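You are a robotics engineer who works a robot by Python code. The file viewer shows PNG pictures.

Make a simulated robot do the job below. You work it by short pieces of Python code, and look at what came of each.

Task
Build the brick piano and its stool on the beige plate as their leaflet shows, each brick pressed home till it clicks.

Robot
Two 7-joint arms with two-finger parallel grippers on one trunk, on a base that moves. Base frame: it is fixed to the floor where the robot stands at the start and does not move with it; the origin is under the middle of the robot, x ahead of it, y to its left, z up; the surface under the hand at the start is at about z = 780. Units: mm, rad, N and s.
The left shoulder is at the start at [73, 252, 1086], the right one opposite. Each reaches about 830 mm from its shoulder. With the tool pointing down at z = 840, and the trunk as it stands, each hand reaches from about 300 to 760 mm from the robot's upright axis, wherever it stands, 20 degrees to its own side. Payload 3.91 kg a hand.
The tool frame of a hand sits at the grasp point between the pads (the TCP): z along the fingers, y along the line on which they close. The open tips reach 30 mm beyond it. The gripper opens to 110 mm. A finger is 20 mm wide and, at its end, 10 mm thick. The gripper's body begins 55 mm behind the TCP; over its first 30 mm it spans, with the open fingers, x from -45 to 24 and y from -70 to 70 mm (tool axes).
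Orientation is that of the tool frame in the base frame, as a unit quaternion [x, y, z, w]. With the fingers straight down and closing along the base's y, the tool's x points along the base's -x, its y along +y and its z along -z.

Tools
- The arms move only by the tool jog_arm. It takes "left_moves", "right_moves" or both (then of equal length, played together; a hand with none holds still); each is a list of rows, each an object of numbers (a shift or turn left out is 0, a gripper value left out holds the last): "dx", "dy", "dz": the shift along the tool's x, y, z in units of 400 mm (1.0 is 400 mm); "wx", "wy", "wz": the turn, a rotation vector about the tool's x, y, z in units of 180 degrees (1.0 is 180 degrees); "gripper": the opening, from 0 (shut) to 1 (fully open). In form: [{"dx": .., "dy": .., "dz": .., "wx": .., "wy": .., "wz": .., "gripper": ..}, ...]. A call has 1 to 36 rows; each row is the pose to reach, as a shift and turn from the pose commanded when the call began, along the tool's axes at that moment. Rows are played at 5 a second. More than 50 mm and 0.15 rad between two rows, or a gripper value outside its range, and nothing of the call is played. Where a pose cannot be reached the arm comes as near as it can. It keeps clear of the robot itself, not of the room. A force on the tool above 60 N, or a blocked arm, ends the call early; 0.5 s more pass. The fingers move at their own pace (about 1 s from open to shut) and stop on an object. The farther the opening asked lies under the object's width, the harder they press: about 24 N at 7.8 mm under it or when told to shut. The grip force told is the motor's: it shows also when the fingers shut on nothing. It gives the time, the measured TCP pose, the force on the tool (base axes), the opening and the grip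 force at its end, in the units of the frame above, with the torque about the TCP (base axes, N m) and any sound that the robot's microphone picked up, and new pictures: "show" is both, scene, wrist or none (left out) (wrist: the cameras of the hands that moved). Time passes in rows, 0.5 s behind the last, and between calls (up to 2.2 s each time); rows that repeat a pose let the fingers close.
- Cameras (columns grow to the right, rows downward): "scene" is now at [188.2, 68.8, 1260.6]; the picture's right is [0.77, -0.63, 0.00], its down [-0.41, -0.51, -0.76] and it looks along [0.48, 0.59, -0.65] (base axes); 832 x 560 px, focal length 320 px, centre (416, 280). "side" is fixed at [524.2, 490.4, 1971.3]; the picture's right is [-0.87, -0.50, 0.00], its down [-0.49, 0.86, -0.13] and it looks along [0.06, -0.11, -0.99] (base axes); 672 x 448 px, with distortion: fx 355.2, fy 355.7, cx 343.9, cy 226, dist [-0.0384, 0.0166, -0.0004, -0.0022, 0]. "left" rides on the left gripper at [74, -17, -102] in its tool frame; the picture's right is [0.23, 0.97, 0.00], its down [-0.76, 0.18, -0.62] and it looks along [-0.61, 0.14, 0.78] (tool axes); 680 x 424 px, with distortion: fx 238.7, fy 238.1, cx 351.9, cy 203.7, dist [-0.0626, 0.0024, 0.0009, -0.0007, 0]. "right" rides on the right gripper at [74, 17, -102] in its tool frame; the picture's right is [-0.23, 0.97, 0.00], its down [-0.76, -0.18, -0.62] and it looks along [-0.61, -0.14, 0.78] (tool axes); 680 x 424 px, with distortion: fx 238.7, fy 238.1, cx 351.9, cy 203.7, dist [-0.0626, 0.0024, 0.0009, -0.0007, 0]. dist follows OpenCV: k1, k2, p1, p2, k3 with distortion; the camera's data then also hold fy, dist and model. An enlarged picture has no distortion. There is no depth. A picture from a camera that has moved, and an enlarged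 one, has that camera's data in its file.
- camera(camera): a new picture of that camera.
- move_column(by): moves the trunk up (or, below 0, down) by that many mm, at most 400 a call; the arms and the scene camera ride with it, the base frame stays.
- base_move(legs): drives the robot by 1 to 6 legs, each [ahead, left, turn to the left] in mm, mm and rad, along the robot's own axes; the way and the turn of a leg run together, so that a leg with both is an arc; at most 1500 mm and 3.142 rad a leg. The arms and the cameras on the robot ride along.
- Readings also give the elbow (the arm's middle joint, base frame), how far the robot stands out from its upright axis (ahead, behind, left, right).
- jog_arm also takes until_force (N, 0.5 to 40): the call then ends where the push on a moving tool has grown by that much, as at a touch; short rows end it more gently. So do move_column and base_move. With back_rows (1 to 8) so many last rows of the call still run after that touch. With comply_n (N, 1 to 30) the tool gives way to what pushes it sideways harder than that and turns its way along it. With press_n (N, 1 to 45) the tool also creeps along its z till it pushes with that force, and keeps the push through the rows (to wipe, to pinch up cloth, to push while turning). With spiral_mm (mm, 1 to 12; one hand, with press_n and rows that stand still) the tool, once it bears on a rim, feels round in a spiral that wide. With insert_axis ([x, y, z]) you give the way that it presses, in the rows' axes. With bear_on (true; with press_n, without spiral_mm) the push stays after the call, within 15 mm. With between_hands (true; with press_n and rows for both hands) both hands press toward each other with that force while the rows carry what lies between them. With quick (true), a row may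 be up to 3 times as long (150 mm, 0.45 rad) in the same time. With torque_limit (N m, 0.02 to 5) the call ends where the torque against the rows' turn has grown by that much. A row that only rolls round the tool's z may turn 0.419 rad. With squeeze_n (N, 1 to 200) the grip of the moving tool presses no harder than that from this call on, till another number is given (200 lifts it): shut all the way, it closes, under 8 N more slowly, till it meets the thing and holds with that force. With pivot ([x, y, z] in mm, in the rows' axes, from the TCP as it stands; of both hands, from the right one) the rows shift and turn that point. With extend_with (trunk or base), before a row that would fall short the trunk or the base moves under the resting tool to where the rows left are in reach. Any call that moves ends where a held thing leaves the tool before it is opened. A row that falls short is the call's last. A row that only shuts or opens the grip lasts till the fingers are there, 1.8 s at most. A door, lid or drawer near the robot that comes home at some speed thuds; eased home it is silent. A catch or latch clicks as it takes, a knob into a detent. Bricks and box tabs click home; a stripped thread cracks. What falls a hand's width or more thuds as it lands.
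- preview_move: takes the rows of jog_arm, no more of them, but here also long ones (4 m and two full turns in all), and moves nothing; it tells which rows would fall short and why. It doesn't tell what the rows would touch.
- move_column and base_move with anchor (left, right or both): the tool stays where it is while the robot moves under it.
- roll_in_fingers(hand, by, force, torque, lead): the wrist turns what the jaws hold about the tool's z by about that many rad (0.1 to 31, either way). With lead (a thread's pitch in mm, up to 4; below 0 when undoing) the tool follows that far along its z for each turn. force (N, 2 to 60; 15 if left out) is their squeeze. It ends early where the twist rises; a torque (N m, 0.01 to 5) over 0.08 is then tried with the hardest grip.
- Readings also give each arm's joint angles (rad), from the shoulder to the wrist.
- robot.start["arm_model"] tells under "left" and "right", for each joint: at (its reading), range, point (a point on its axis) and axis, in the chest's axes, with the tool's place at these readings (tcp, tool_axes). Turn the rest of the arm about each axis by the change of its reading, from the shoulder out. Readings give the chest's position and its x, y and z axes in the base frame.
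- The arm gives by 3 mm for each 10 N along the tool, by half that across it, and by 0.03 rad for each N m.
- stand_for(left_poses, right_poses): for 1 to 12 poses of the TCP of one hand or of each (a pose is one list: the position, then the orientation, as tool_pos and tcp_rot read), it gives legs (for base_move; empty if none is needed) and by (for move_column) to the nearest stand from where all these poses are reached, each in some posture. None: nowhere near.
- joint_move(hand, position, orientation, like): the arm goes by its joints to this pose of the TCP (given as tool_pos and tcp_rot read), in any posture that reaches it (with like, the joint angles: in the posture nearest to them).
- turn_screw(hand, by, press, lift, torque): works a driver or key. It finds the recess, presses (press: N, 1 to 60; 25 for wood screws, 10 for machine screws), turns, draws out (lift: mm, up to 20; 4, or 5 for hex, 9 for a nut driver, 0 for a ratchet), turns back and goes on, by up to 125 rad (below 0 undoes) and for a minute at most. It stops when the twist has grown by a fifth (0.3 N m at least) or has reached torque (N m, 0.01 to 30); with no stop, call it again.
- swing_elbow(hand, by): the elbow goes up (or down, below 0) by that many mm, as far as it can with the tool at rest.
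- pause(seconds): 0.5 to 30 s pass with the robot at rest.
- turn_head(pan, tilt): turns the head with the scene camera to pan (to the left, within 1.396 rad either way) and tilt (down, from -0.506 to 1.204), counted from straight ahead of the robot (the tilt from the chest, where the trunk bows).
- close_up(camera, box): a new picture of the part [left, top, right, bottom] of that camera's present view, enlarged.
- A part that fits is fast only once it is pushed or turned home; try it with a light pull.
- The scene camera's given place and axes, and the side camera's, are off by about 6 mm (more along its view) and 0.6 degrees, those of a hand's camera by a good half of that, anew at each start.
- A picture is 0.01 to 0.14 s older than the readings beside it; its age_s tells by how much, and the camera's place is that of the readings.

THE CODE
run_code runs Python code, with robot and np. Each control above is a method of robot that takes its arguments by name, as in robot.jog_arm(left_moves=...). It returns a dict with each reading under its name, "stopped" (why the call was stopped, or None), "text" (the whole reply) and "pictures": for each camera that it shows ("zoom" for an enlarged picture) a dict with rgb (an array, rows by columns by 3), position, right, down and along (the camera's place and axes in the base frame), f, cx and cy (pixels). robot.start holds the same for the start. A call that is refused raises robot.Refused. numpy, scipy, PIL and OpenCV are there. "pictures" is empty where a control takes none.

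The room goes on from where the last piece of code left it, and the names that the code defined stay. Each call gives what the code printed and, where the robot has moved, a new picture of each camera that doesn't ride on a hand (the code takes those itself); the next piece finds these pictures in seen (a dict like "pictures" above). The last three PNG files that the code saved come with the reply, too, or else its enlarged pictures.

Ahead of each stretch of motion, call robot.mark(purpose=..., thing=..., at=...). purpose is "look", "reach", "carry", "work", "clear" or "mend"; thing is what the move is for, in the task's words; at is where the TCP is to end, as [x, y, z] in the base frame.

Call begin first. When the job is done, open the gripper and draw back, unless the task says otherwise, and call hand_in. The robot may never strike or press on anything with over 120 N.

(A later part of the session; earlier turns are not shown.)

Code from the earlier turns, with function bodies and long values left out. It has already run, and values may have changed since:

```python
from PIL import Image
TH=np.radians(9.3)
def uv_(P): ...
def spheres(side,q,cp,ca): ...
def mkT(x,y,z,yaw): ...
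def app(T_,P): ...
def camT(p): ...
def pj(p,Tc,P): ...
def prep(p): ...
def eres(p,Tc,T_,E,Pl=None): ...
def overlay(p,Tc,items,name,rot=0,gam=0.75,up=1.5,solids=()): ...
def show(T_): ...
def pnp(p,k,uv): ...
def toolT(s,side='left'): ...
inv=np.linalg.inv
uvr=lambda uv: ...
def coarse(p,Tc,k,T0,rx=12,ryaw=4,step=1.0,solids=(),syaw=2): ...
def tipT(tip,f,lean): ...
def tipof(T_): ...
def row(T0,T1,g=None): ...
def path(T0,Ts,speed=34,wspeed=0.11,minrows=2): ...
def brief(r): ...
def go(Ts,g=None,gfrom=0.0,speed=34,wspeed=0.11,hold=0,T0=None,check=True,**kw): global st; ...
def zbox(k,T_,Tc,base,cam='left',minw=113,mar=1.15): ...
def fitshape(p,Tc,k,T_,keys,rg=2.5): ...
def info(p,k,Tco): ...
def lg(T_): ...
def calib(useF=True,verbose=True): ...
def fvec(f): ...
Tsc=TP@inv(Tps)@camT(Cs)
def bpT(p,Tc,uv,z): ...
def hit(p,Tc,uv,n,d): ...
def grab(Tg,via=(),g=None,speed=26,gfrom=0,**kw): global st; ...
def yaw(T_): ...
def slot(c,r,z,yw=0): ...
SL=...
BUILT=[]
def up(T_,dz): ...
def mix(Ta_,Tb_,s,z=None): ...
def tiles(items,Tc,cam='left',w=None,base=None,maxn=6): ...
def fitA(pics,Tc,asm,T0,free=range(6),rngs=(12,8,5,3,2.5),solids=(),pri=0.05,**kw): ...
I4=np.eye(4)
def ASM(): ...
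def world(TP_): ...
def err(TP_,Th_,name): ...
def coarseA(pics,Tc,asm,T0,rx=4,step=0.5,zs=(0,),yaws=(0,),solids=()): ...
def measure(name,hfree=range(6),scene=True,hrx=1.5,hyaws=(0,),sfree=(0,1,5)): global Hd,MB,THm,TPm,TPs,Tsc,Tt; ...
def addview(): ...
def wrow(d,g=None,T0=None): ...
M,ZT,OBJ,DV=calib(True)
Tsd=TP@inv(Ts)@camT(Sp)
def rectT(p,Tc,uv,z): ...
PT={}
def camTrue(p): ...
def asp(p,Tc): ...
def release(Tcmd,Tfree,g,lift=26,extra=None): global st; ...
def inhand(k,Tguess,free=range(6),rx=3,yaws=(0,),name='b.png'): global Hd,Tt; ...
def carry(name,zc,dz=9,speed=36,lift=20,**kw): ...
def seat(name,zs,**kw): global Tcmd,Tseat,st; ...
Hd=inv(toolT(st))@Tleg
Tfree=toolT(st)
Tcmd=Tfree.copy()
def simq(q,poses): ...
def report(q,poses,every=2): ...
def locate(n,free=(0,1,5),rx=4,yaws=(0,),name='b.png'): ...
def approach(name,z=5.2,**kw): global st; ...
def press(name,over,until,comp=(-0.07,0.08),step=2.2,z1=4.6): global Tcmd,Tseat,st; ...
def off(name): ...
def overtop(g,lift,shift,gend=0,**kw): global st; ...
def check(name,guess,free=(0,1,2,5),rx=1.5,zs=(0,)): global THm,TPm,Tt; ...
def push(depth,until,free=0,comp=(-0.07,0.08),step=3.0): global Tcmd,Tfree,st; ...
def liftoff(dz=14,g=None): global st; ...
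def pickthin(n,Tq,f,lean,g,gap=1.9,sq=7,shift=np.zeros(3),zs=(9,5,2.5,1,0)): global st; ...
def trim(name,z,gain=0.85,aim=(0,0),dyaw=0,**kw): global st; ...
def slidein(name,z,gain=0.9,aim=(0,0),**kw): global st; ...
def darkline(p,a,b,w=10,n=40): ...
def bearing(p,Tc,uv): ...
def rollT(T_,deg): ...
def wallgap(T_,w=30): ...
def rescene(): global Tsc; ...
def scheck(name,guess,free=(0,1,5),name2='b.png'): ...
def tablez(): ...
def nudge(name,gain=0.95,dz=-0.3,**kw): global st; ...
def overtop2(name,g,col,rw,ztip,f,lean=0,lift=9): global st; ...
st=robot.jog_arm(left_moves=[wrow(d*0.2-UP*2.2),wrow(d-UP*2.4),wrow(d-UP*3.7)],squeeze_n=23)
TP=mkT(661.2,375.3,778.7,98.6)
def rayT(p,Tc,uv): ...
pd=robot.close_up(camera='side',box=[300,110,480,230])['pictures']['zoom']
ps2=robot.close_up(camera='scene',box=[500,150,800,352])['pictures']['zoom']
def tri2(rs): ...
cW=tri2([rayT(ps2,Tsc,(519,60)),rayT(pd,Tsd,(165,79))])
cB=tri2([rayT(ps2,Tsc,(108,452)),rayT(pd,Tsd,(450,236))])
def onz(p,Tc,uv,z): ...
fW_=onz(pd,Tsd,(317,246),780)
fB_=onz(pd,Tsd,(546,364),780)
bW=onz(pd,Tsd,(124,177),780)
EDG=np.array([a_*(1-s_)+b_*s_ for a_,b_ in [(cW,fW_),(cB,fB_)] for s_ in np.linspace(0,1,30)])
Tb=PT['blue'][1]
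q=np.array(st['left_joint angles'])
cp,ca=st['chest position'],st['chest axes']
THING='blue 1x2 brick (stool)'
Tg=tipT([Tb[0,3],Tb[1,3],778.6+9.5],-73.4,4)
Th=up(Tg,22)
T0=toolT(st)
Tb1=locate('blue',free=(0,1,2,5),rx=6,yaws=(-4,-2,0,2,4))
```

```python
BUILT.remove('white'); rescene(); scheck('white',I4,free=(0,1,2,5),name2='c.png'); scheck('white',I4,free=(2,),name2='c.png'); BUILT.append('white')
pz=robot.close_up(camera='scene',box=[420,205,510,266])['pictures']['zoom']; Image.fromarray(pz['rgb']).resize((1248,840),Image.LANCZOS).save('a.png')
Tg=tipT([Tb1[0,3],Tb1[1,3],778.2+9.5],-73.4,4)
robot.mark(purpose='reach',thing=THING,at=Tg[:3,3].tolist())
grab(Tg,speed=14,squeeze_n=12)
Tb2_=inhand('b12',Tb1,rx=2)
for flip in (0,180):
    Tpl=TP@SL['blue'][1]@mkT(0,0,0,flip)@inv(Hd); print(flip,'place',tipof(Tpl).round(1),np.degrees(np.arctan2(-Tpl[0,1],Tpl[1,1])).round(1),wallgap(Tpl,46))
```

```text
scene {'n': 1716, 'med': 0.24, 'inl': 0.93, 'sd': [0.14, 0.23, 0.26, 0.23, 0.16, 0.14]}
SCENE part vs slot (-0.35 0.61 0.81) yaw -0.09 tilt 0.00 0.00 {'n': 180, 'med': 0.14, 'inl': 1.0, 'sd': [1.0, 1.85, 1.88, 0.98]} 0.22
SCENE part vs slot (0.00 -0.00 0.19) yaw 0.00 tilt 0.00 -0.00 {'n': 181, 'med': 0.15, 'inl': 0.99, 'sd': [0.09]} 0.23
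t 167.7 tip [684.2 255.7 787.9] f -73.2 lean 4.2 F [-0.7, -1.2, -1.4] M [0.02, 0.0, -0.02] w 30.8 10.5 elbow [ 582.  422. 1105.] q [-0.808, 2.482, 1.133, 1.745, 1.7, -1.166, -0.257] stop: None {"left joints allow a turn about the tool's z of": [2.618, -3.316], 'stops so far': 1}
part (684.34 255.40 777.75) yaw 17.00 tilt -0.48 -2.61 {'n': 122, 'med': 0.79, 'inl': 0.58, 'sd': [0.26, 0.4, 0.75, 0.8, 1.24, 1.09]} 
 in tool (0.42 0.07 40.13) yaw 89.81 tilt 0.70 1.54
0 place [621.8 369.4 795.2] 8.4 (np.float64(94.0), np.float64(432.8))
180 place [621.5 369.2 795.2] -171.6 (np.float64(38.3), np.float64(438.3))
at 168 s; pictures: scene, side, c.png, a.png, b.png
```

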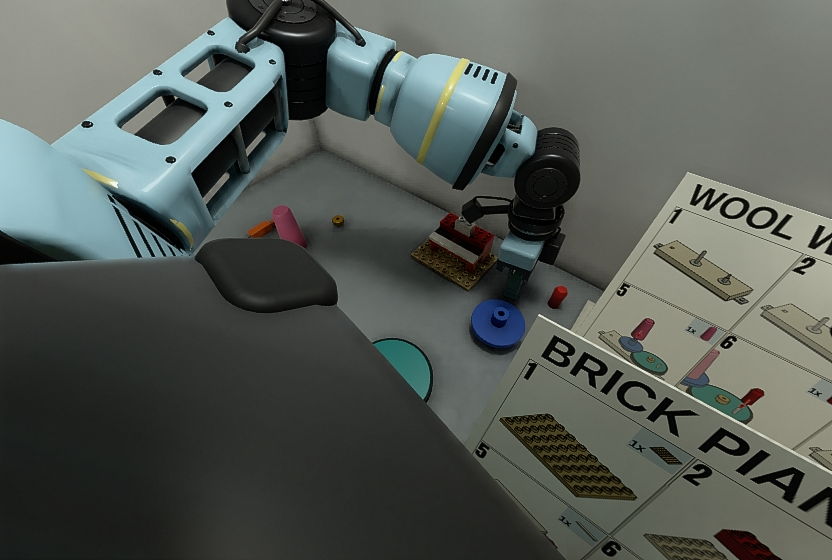

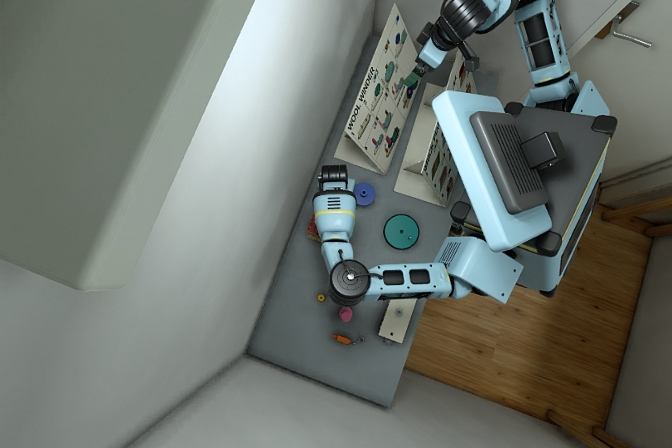

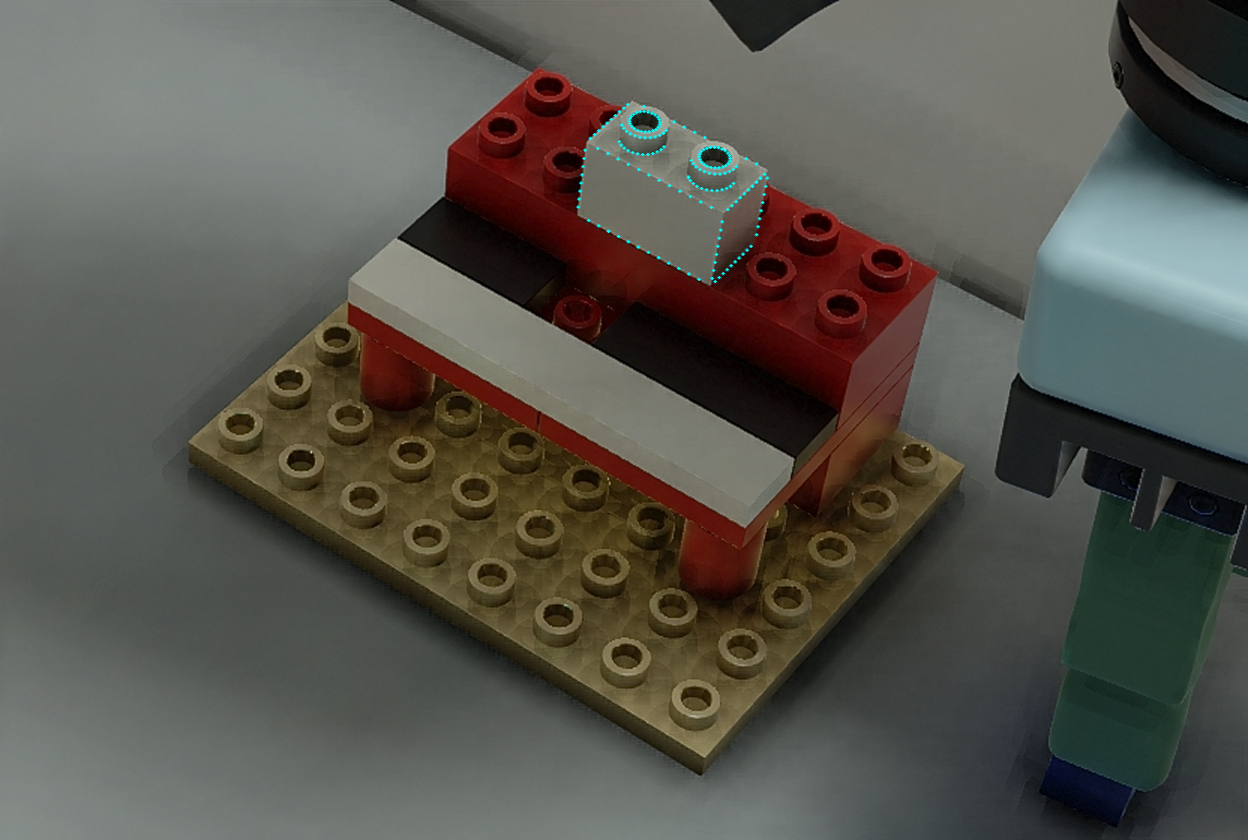

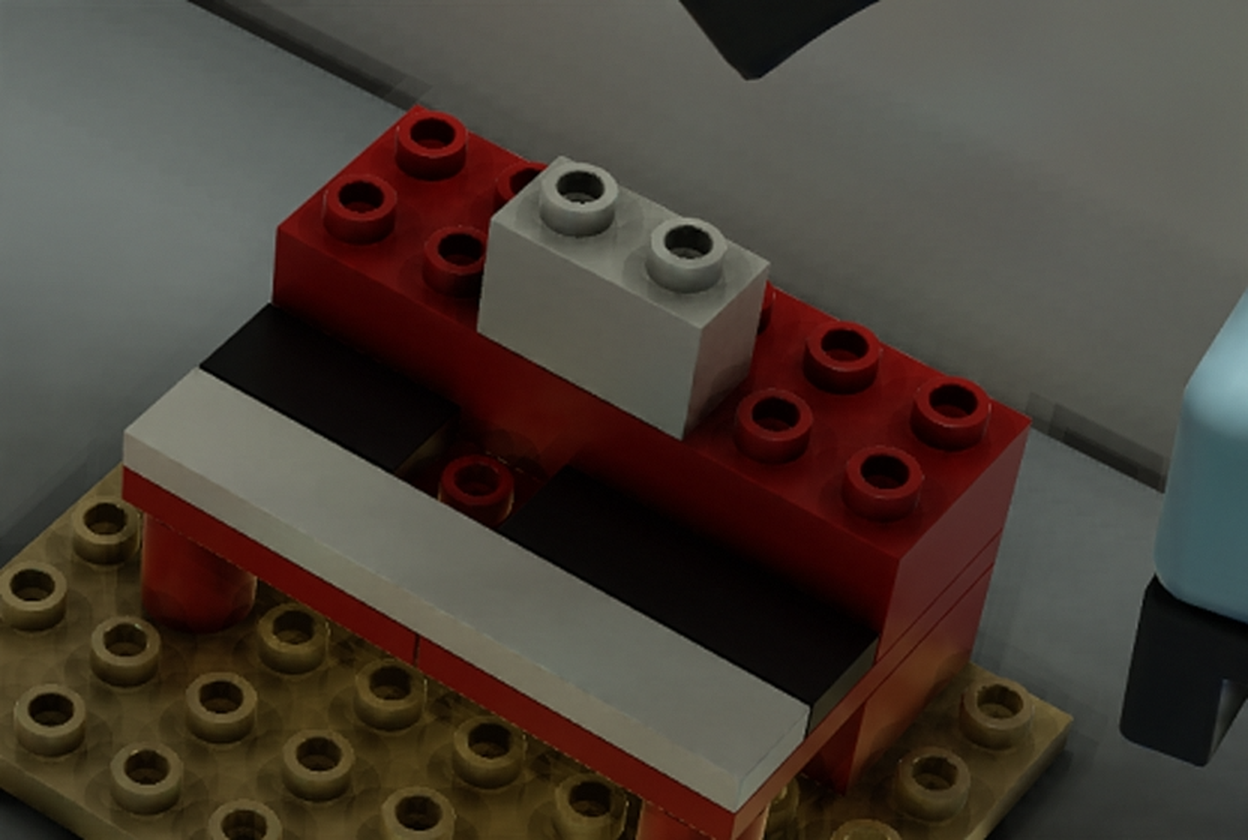

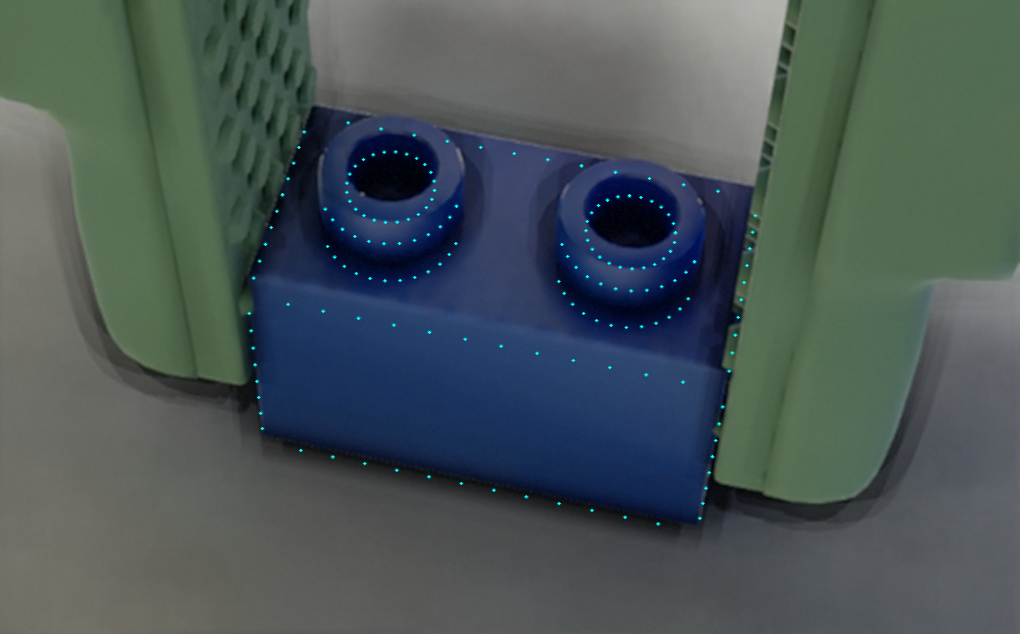

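```python
Tt=toolT(st); Tc=Tt@M; base=list(robot.camera(camera='left')['pictures'].values())[0]; ph=tiles([('b12',Tb1)],Tc,base=base,w=114)
best=None
for dy in (0,-1,-2,-3,-4):
    for dz in (0,1):
        G_=mkT(684.3,255.4,777.8+dz,16.8)@mkT(0,dy+1,0,0)
        T_,i=fitA(ph,Tc,[('b12',I4)],G_,free=(0,1,2,5),rngs=(6,5,4,3,3)); print(dy,dz,show(T_),i['med'],i['inl'],i['n'])
        sc=i['inl']*i['n']/(i['med']+.2)
        if best is None or sc>best[0]: best=(sc,T_)
T_,i=fitA(ph,Tc,[('b12',I4)],best[1],free=range(6),rngs=(4,3,3)); print(show(T_),i)
Hd=inv(Tt)@best[1]; print(show(Hd@np.diag([1,-1,-1,1.])))
overlay(zbox('b12',best[1],Tc,base),Tc,[('b12',best[1])],'b.png',180)
```

```text
0 0 (684.00 255.86 777.10) yaw 16.25 tilt 0.00 0.00 0.71 0.69 122
0 1 (684.11 255.83 779.08) yaw 16.61 tilt 0.00 0.00 0.42 0.68 132
-1 0 (684.11 255.83 779.08) yaw 16.61 tilt 0.00 0.00 0.42 0.68 132
-1 1 (684.11 255.83 779.08) yaw 16.61 tilt 0.00 0.00 0.42 0.68 132
-2 0 (684.11 255.83 779.08) yaw 16.61 tilt 0.00 0.00 0.42 0.68 132
-2 1 (682.69 257.60 783.40) yaw 16.32 tilt 0.00 0.00 0.8 0.61 109
-3 0 (684.08 254.74 779.78) yaw 16.25 tilt 0.00 0.00 0.97 0.54 103
-3 1 (684.08 254.75 779.83) yaw 16.54 tilt 0.00 0.00 0.94 0.55 100
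-4 0 (684.06 254.51 779.91) yaw 17.62 tilt 0.00 0.00 0.97 0.53 96
-4 1 (685.23 252.86 779.23) yaw 16.38 tilt 0.00 0.00 0.95 0.51 96
(684.06 255.78 778.95) yaw 16.42 tilt 0.22 0.21 {'n': 131, 'med': 0.41, 'inl': 0.68, 'sd': [0.17, 0.26, 0.41, 0.6, 0.75, 0.85]}
(0.80 -0.04 38.76) yaw 90.17 tilt 0.19 4.15
at 168 s; pictures: b.png
```

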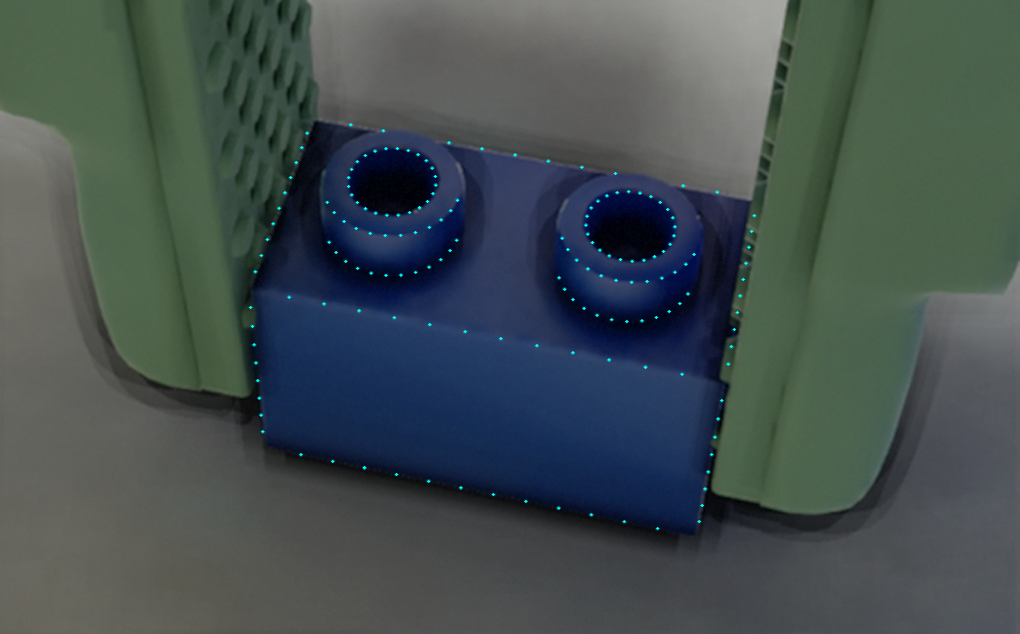

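```python
T0=toolT(st); Tpl=TP@SL['blue'][1]@inv(Hd); Th=up(Tpl,9)
def at_(T_,tip): T2=T_.copy(); T2[:3,3]=np.array(tip,float)-30*T_[:3,2]; return T2
via=[up(T0,16),at_(mix(T0,Th,0.35),[648,283,826]),at_(mix(T0,Th,0.78),[616,335,820]),Th]
poses,fr=path(T0,via,30,0.125)
FP=np.array([(x,y,z) for x in(-10,0,10) for y in(-26,-16,16,26) for z in(31.3,20,10,0)]+[(x,y,z) for x in(-10,10) for y in(-30,30) for z in(0,-20,-40)]+[(x,y,z) for x in(-8,8) for y in(-16,0,16) for z in(39,)]+[(x,y,-55) for x in(-45,0,24) for y in(-56,0,56)])
BOX=[((-48,-48,0),(48,16,38.4)),((-48,-48,0),(48,-16,55)),((-16,-32,0),(16,-16,74)),((-64,-48,0),(64,48,10.4))]
for p_ in poses:
    Pw=app(p_,FP); Pl=app(inv(TP),Pw); dd=[np.linalg.norm(np.maximum(np.maximum(np.array(a_)-Pl,Pl-np.array(b_)),0),axis=1).min() for a_,b_ in BOX]
    r_=np.hypot(Pw[:,0]-604,Pw[:,1]-230); dw=min(np.hypot(np.maximum(r_-41,0),np.maximum(Pw[:,2]-802,0)).min(),np.hypot(np.maximum(r_-13,0),np.maximum(Pw[:,2]-825,0)).min())
    print(tipof(p_).round(),np.round(dd),round(dw))
```

```text
[684. 256. 800.] [59. 57. 78. 45.] 17
[683. 257. 810.] [56. 54. 77. 45.] 17
[675. 261. 818.] [49. 47. 71. 42.] 18
[665. 269. 823.] [38. 38. 65. 37.] 19
[655. 277. 825.] [27. 33. 57. 32.] 19
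[646. 285. 826.] [17. 33. 52. 28.] 20
[639. 293. 826.] [11. 31. 50. 27.] 21
[631. 302. 825.] [10. 33. 46. 26.] 24
[624. 311. 824.] [10. 40. 45. 25.] 27
[619. 322. 822.] [14. 46. 46. 24.] 32
[616. 332. 820.] [17. 49. 49. 22.] 40
[616. 344. 817.] [17. 49. 49. 19.] 49
[618. 356. 811.] [17. 49. 49. 13.] 59
[620. 366. 805.] [15. 47. 45.  7.] 68
[622. 369. 803.] [14. 46. 42.  4.] 72
at 168 s; pictures: none, as the robot has not moved
```

```python
via=[up(T0,16),at_(mix(T0,Th,0.35),[644,281,830]),at_(mix(T0,Th,0.78),[613,333,823]),Th]
robot.mark(purpose='carry',thing=THING,at=Tpl[:3,3].tolist())
go(via,speed=30,wspeed=0.125,squeeze_n=23)
rescene()
measure('blue')
```

```text
t 171.1 tip [622.  373.  801.7] f 8.5 lean 4.1 F [-0.6, 0.0, 0.3] M [-0.01, 0.0, -0.01] w 30.8 23.0 elbow [ 507.  519. 1116.] q [-0.723, 2.112, 1.049, 2.046, 1.517, -1.232, 1.143] stop: None {"left joints allow a turn about the tool's z of": [4.014, -1.745], 'stops so far': 1}
scene {'n': 1188, 'med': 0.27, 'inl': 0.89, 'sd': [0.15, 0.31, 0.36, 0.28, 0.19, 0.16]}
held in tool (0.81 -0.18 39.06) yaw 90.55 tilt -0.18 4.74 {'n': 128, 'med': 0.57, 'inl': 0.73, 'sd': [0.18, 0.31, 0.44, 0.73, 0.76, 0.95]}
plate (660.34 376.82 779.25) yaw 98.69 tilt -0.06 0.01 {'n': 755, 'med': 0.38, 'inl': 0.8, 'sd': [0.03, 0.07, 0.07, 0.22, 0.13, 0.1]}
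HAND: held vs slot (1.84 -1.41 6.92) yaw -0.77 tilt 0.39 0.60
SCENE: held vs slot (1.81 -1.39 6.92) yaw -0.64 tilt 0.39 0.61 {'n': 100, 'med': 0.35, 'inl': 0.96, 'sd': [0.19, 0.14, 1.53]} plate moved (-0.01 0.02 0.02) yaw -0.00 tilt 0.01 0.01 0.24
at 171 s; pictures: scene, side, a.png, b.png
```

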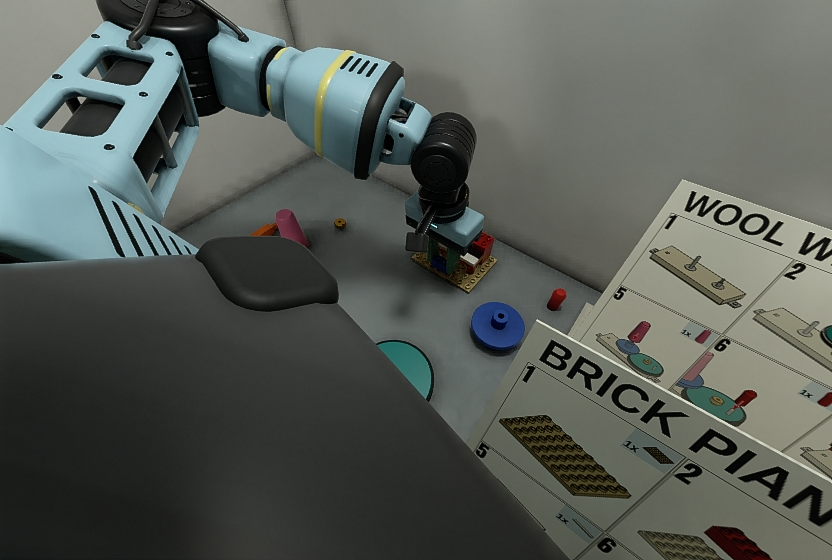

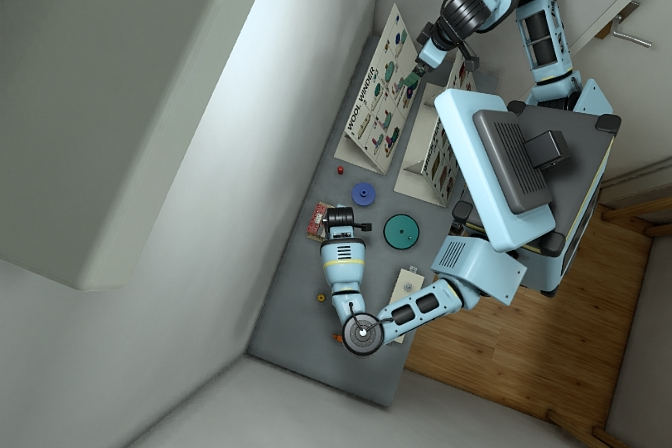

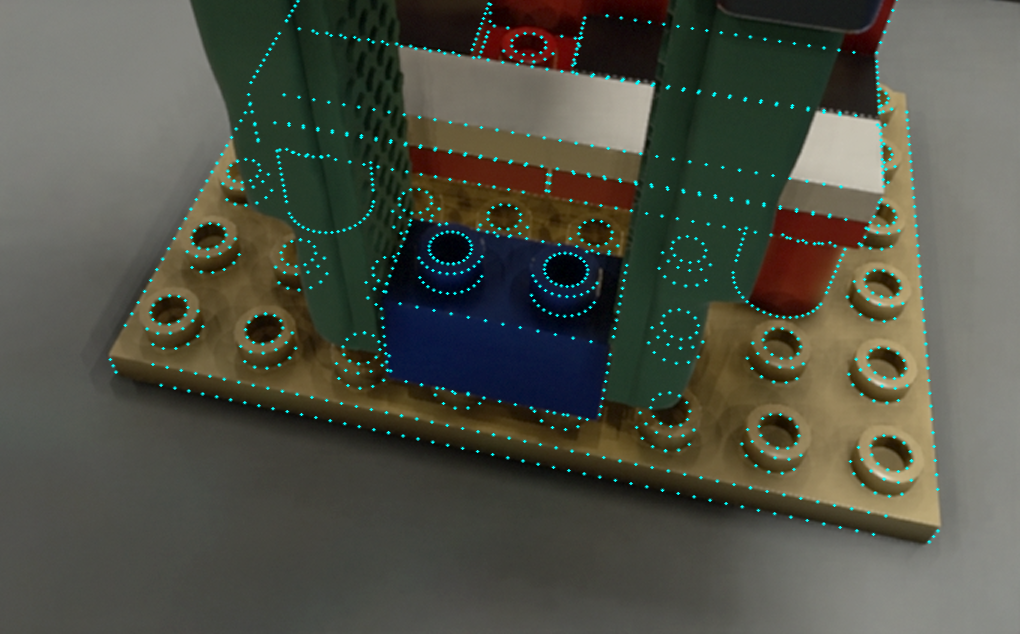

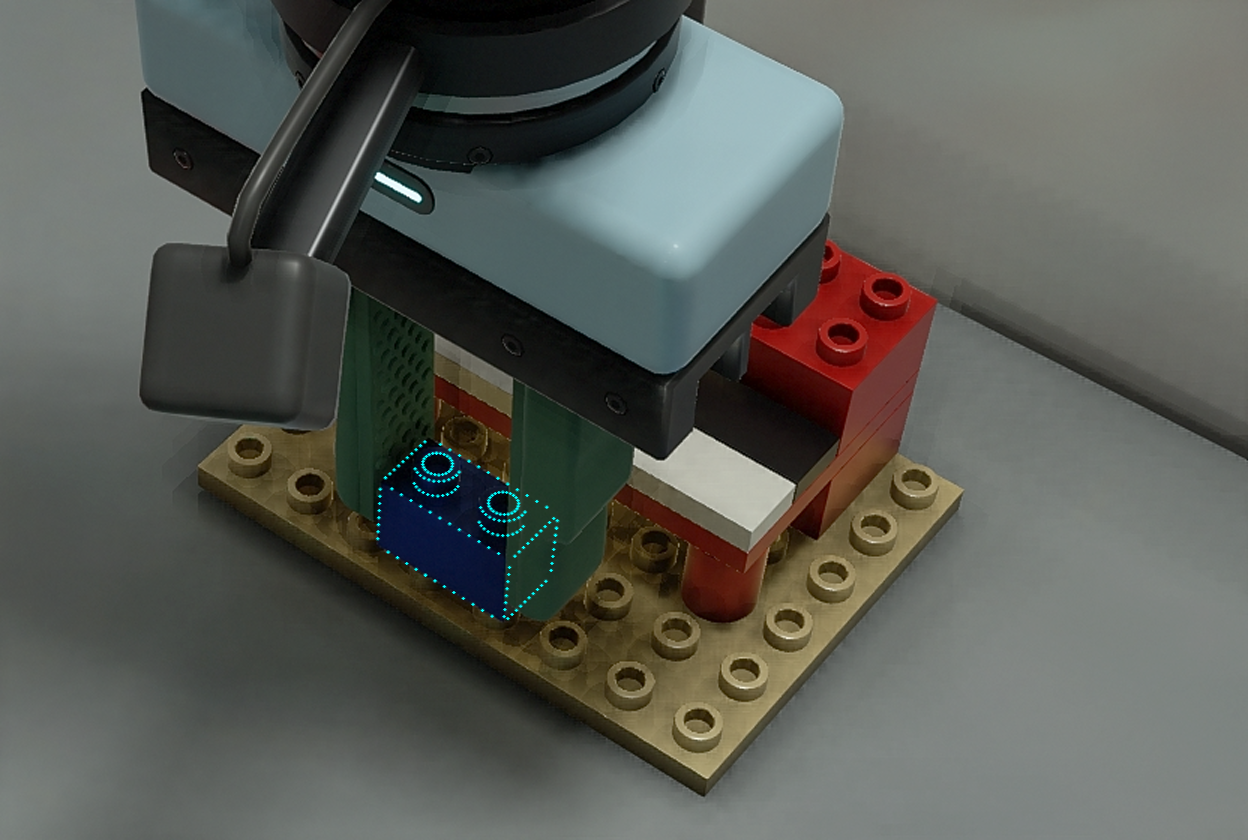

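```python
slidein('blue',3.8,gain=0.9)
```

```text
t 171.9 tip [621.9 369.3 799.9] f 8.5 lean 4.1 F [0.1, 0.1, -0.2] M [0.01, -0.02, -0.02] w 30.8 23.3 elbow [ 511.  520. 1110.] q [-0.726, 2.119, 1.045, 2.051, 1.511, -1.227, 1.155] stop: None {"left joints allow a turn about the tool's z of": [4.014, -1.745], 'stops so far': 1}
held in tool (0.88 -0.20 38.96) yaw 90.56 tilt -0.19 4.71 {'n': 129, 'med': 0.43, 'inl': 0.74, 'sd': [0.17, 0.28, 0.46, 0.63, 0.69, 0.8]}
plate (661.57 375.78 779.53) yaw 98.53 tilt -0.07 0.12 {'n': 679, 'med': 0.34, 'inl': 0.83, 'sd': [0.03, 0.07, 0.07, 0.2, 0.13, 0.1]}
HAND: held vs slot (-0.73 0.40 4.86) yaw -0.62 tilt 0.41 0.46
at 172 s; pictures: scene, side, a.png
```

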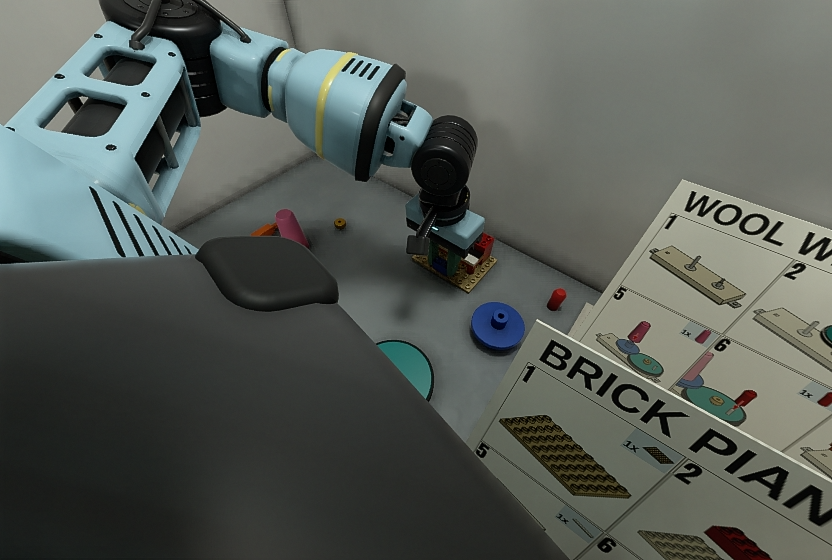

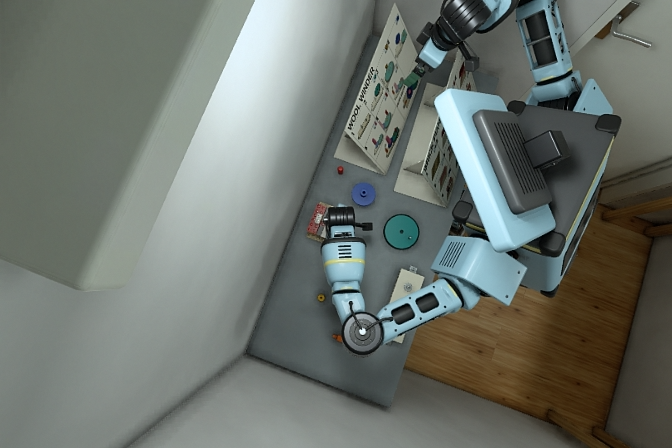

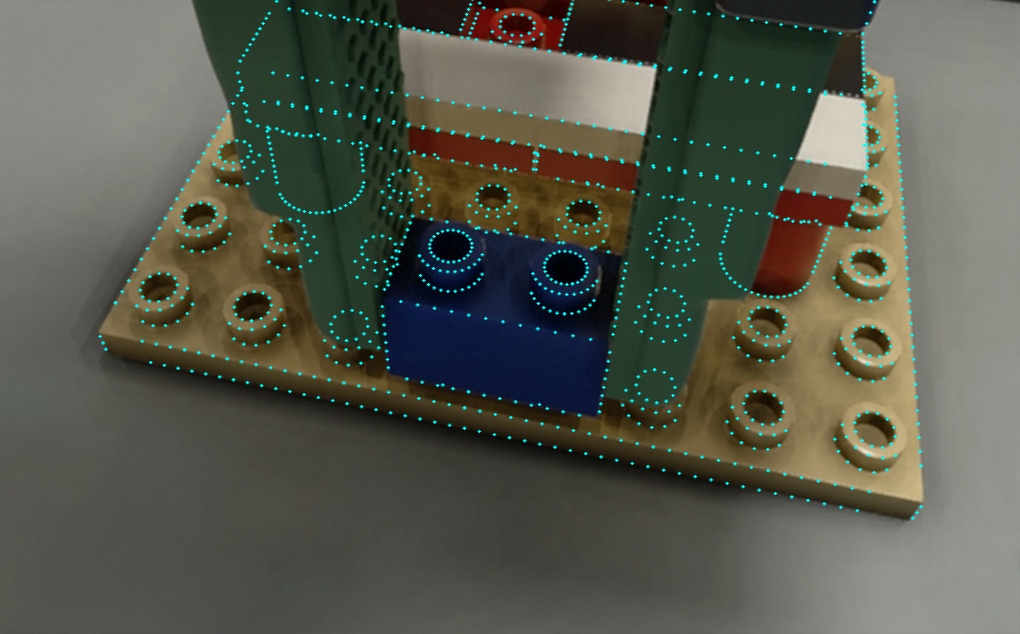

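```python
trim('blue',3.3,gain=0.6,aim=(-0.2,-0.2))
```

```text
t 172.6 tip [621.3 369.8 797. ] f 8.5 lean 4.1 F [-0.5, 1.6, 0.1] M [0.03, 0.02, 0.01] w 30.8 23.2 elbow [ 511.  520. 1110.] q [-0.728, 2.119, 1.044, 2.049, 1.51, -1.223, 1.155] stop: None {"left joints allow a turn about the tool's z of": [4.014, -1.745], 'stops so far': 1}
held in tool (0.91 -0.20 38.89) yaw 90.53 tilt -0.18 4.65 {'n': 128, 'med': 0.42, 'inl': 0.72, 'sd': [0.18, 0.29, 0.48, 0.65, 0.72, 0.79]}
plate (660.76 375.80 777.75) yaw 98.68 tilt -0.10 0.12 {'n': 676, 'med': 0.34, 'inl': 0.83, 'sd': [0.03, 0.07, 0.07, 0.2, 0.13, 0.1]}
HAND: held vs slot (-0.17 0.16 3.81) yaw -0.74 tilt 0.43 0.40
at 173 s; pictures: scene, side, a.png
```

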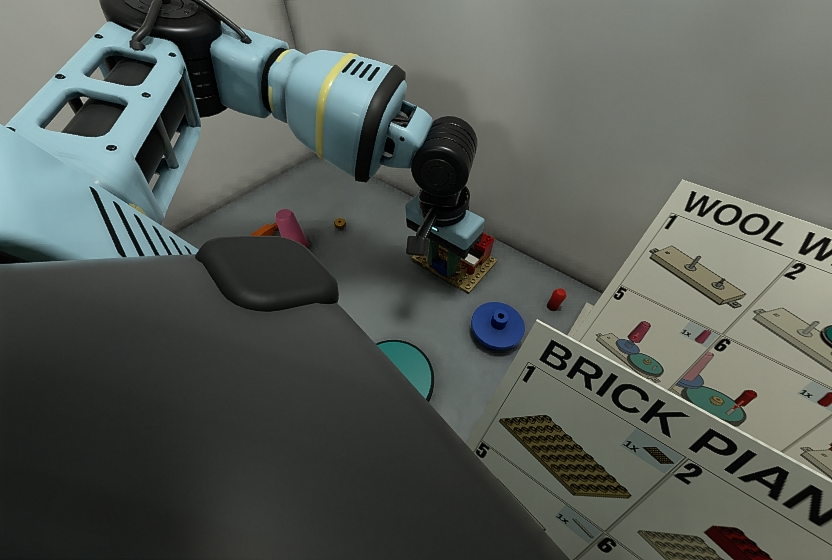

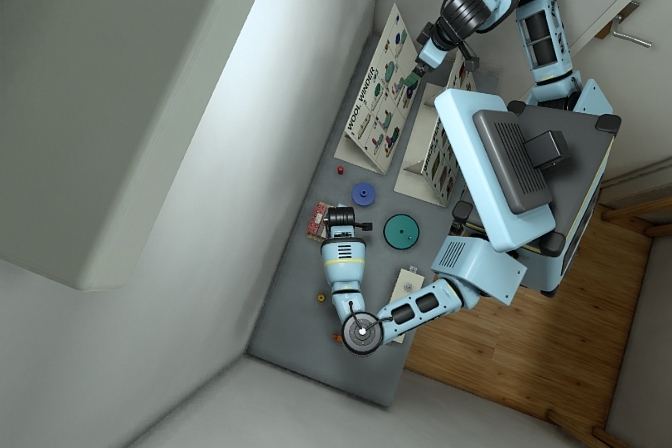

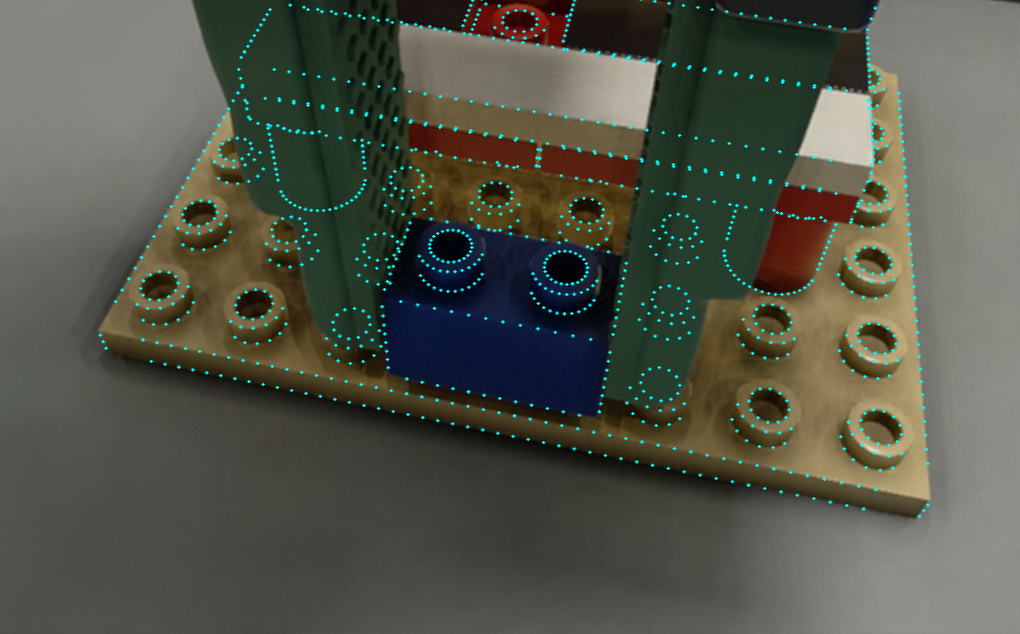

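```python
push(13,21)
measure('blue')
```

```text
t 173.9 tip [621.5 369.4 794.8] f 8.6 lean 4.4 F [-1.7, 0.5, 19.9] M [0.11, 0.17, 0.04] w 30.8 22.6 elbow [ 508.  517. 1114.] q [-0.735, 2.122, 1.037, 2.044, 1.501, -1.211, 1.155] stop: None {"left joints allow a turn about the tool's z of": [4.014, -1.745], 'heard': 'click', 'stops so far': 1}
held in tool (0.85 -0.17 39.01) yaw 90.65 tilt -0.18 4.70 {'n': 128, 'med': 0.37, 'inl': 0.81, 'sd': [0.17, 0.28, 0.43, 0.64, 0.66, 0.79]}
plate (660.88 375.45 779.40) yaw 98.76 tilt -0.10 0.01 {'n': 678, 'med': 0.36, 'inl': 0.82, 'sd': [0.03, 0.07, 0.07, 0.2, 0.13, 0.1]}
HAND: held vs slot (-0.15 0.04 -0.06) yaw -0.81 tilt 0.44 0.34
SCENE: held vs slot (-0.19 0.01 -0.06) yaw -0.77 tilt 0.44 0.34 {'n': 99, 'med': 0.27, 'inl': 0.9, 'sd': [0.17, 0.13, 1.6]} plate moved (0.06 -1.32 -1.24) yaw 0.08 tilt 0.04 0.05 0.25
at 174 s; pictures: scene, side, a.png, b.png
```

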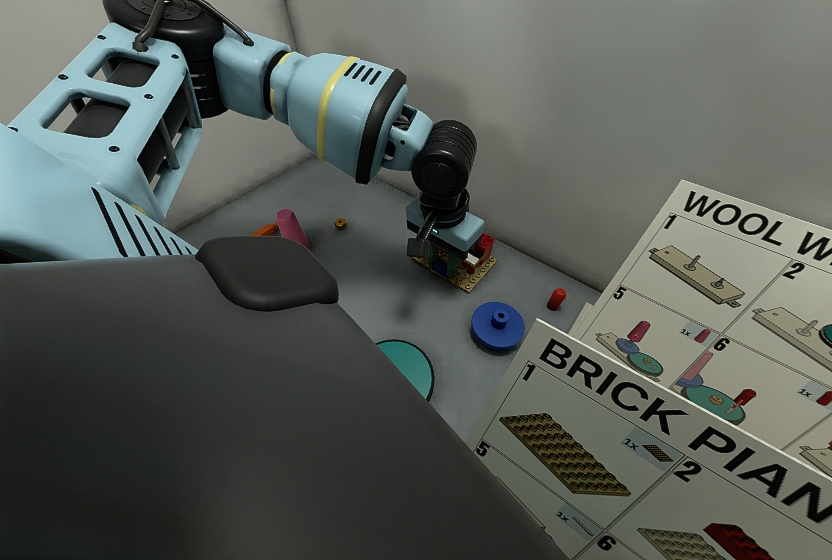

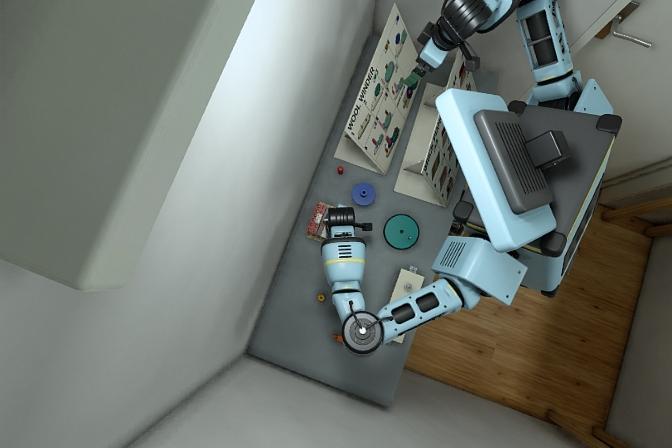

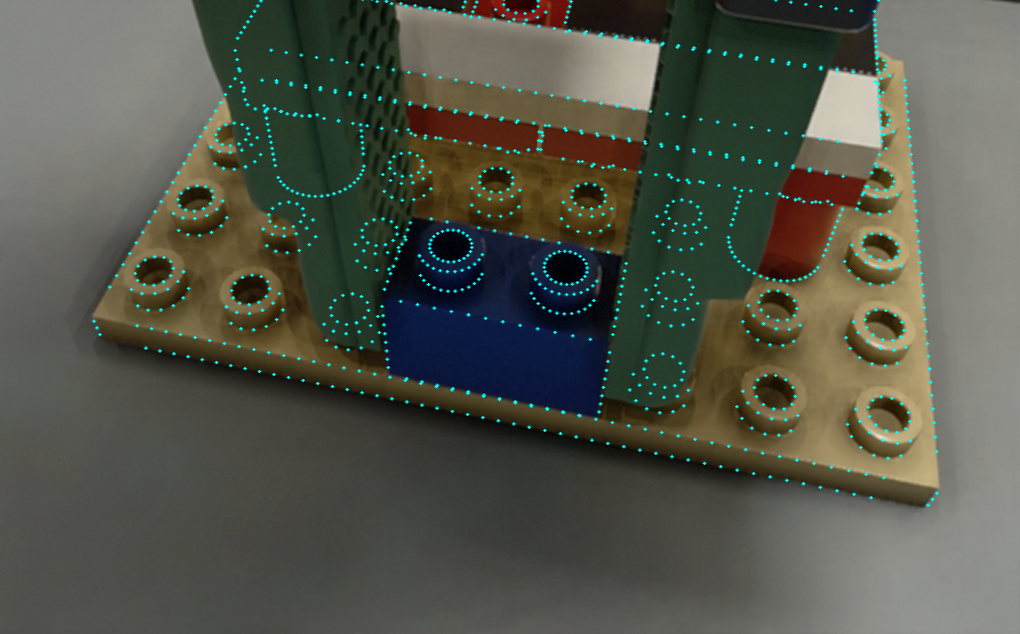

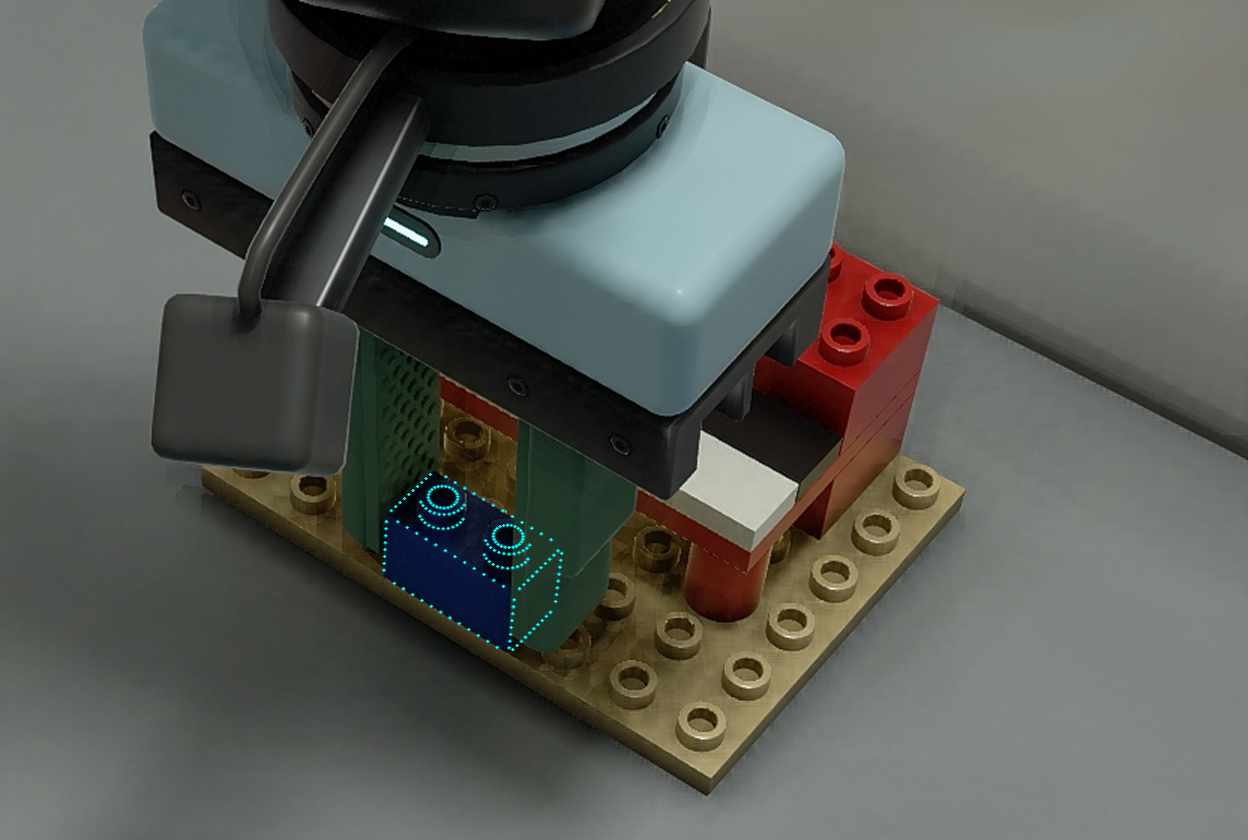

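```python
Tf=up(Tfree,-2.5); Te=up(Tf,140); Te[:3,3]+=[0,20,0]
rows=[row(Tcmd,mix(Tcmd,Tf,0.5)),row(Tcmd,Tf),row(Tcmd,Tf,46),row(Tcmd,up(Tf,10),46),row(Tcmd,up(Tf,30),50)]
rows+=[row(Tcmd,mix(up(Tf,30),Te,s_),g_) for s_,g_ in [(0.3,66),(0.6,82),(0.86,96),(1,110)]]
print(robot.preview_move(left_moves=rows)['text'][:200])
robot.mark(purpose='clear',thing=THING,at=Te[:3,3].tolist())
st=robot.jog_arm(left_moves=rows); brief(st)
rescene()
scheck('blue',I4,free=(2,),name2='c.png'); BUILT.append('blue')
ps=robot.close_up(camera='scene',box=[390,205,529,299])['pictures']['zoom']
Image.fromarray((255*(ps['rgb']/255.)**0.75).astype(np.uint8)).resize((1248,840),Image.LANCZOS).save('a.png')
base=list(robot.camera(camera='left')['pictures'].values())[0]; Tc=toolT(st)@M
uv=pj(base,Tc,app(TP,[0,0,25]))[0]; print(uv)
pz=robot.close_up(camera='left',box=[int(uv[0]-90),int(max(uv[1]-56,0)),int(uv[0]+90),int(max(uv[1]-56,0)+112)])['pictures']['zoom']
Image.fromarray((255*(pz['rgb']/255.)**0.75).astype(np.uint8)).rotate(180).resize((1020,636),Image.LANCZOS).save('b.png')
```

```text
every row is in reach
t 176.3 tip [621.8 391.1 936.5] f 8.5 lean 4.3 F [0.0, -0.7, 0.4] M [-0.01, 0.02, 0.02] w 109.8 0.1 elbow [ 478.  535. 1158.] q [-0.443, 2.058, 1.14, 2.021, 1.777, -1.499, 1.028] stop: None {"left joints allow a turn about the tool's z of": [4.014, -1.92], 'stops so far': 1}
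scene {'n': 1784, 'med': 0.22, 'inl': 0.94, 'sd': [0.11, 0.2, 0.23, 0.2, 0.14, 0.13]}
SCENE part vs slot (-0.00 0.00 -0.05) yaw -0.00 tilt 0.00 -0.00 {'n': 184, 'med': 0.18, 'inl': 0.98, 'sd': [0.11]} 0.21
[324.4575 128.7234]
at 176 s; pictures: scene, side, c.png, a.png, b.png
```

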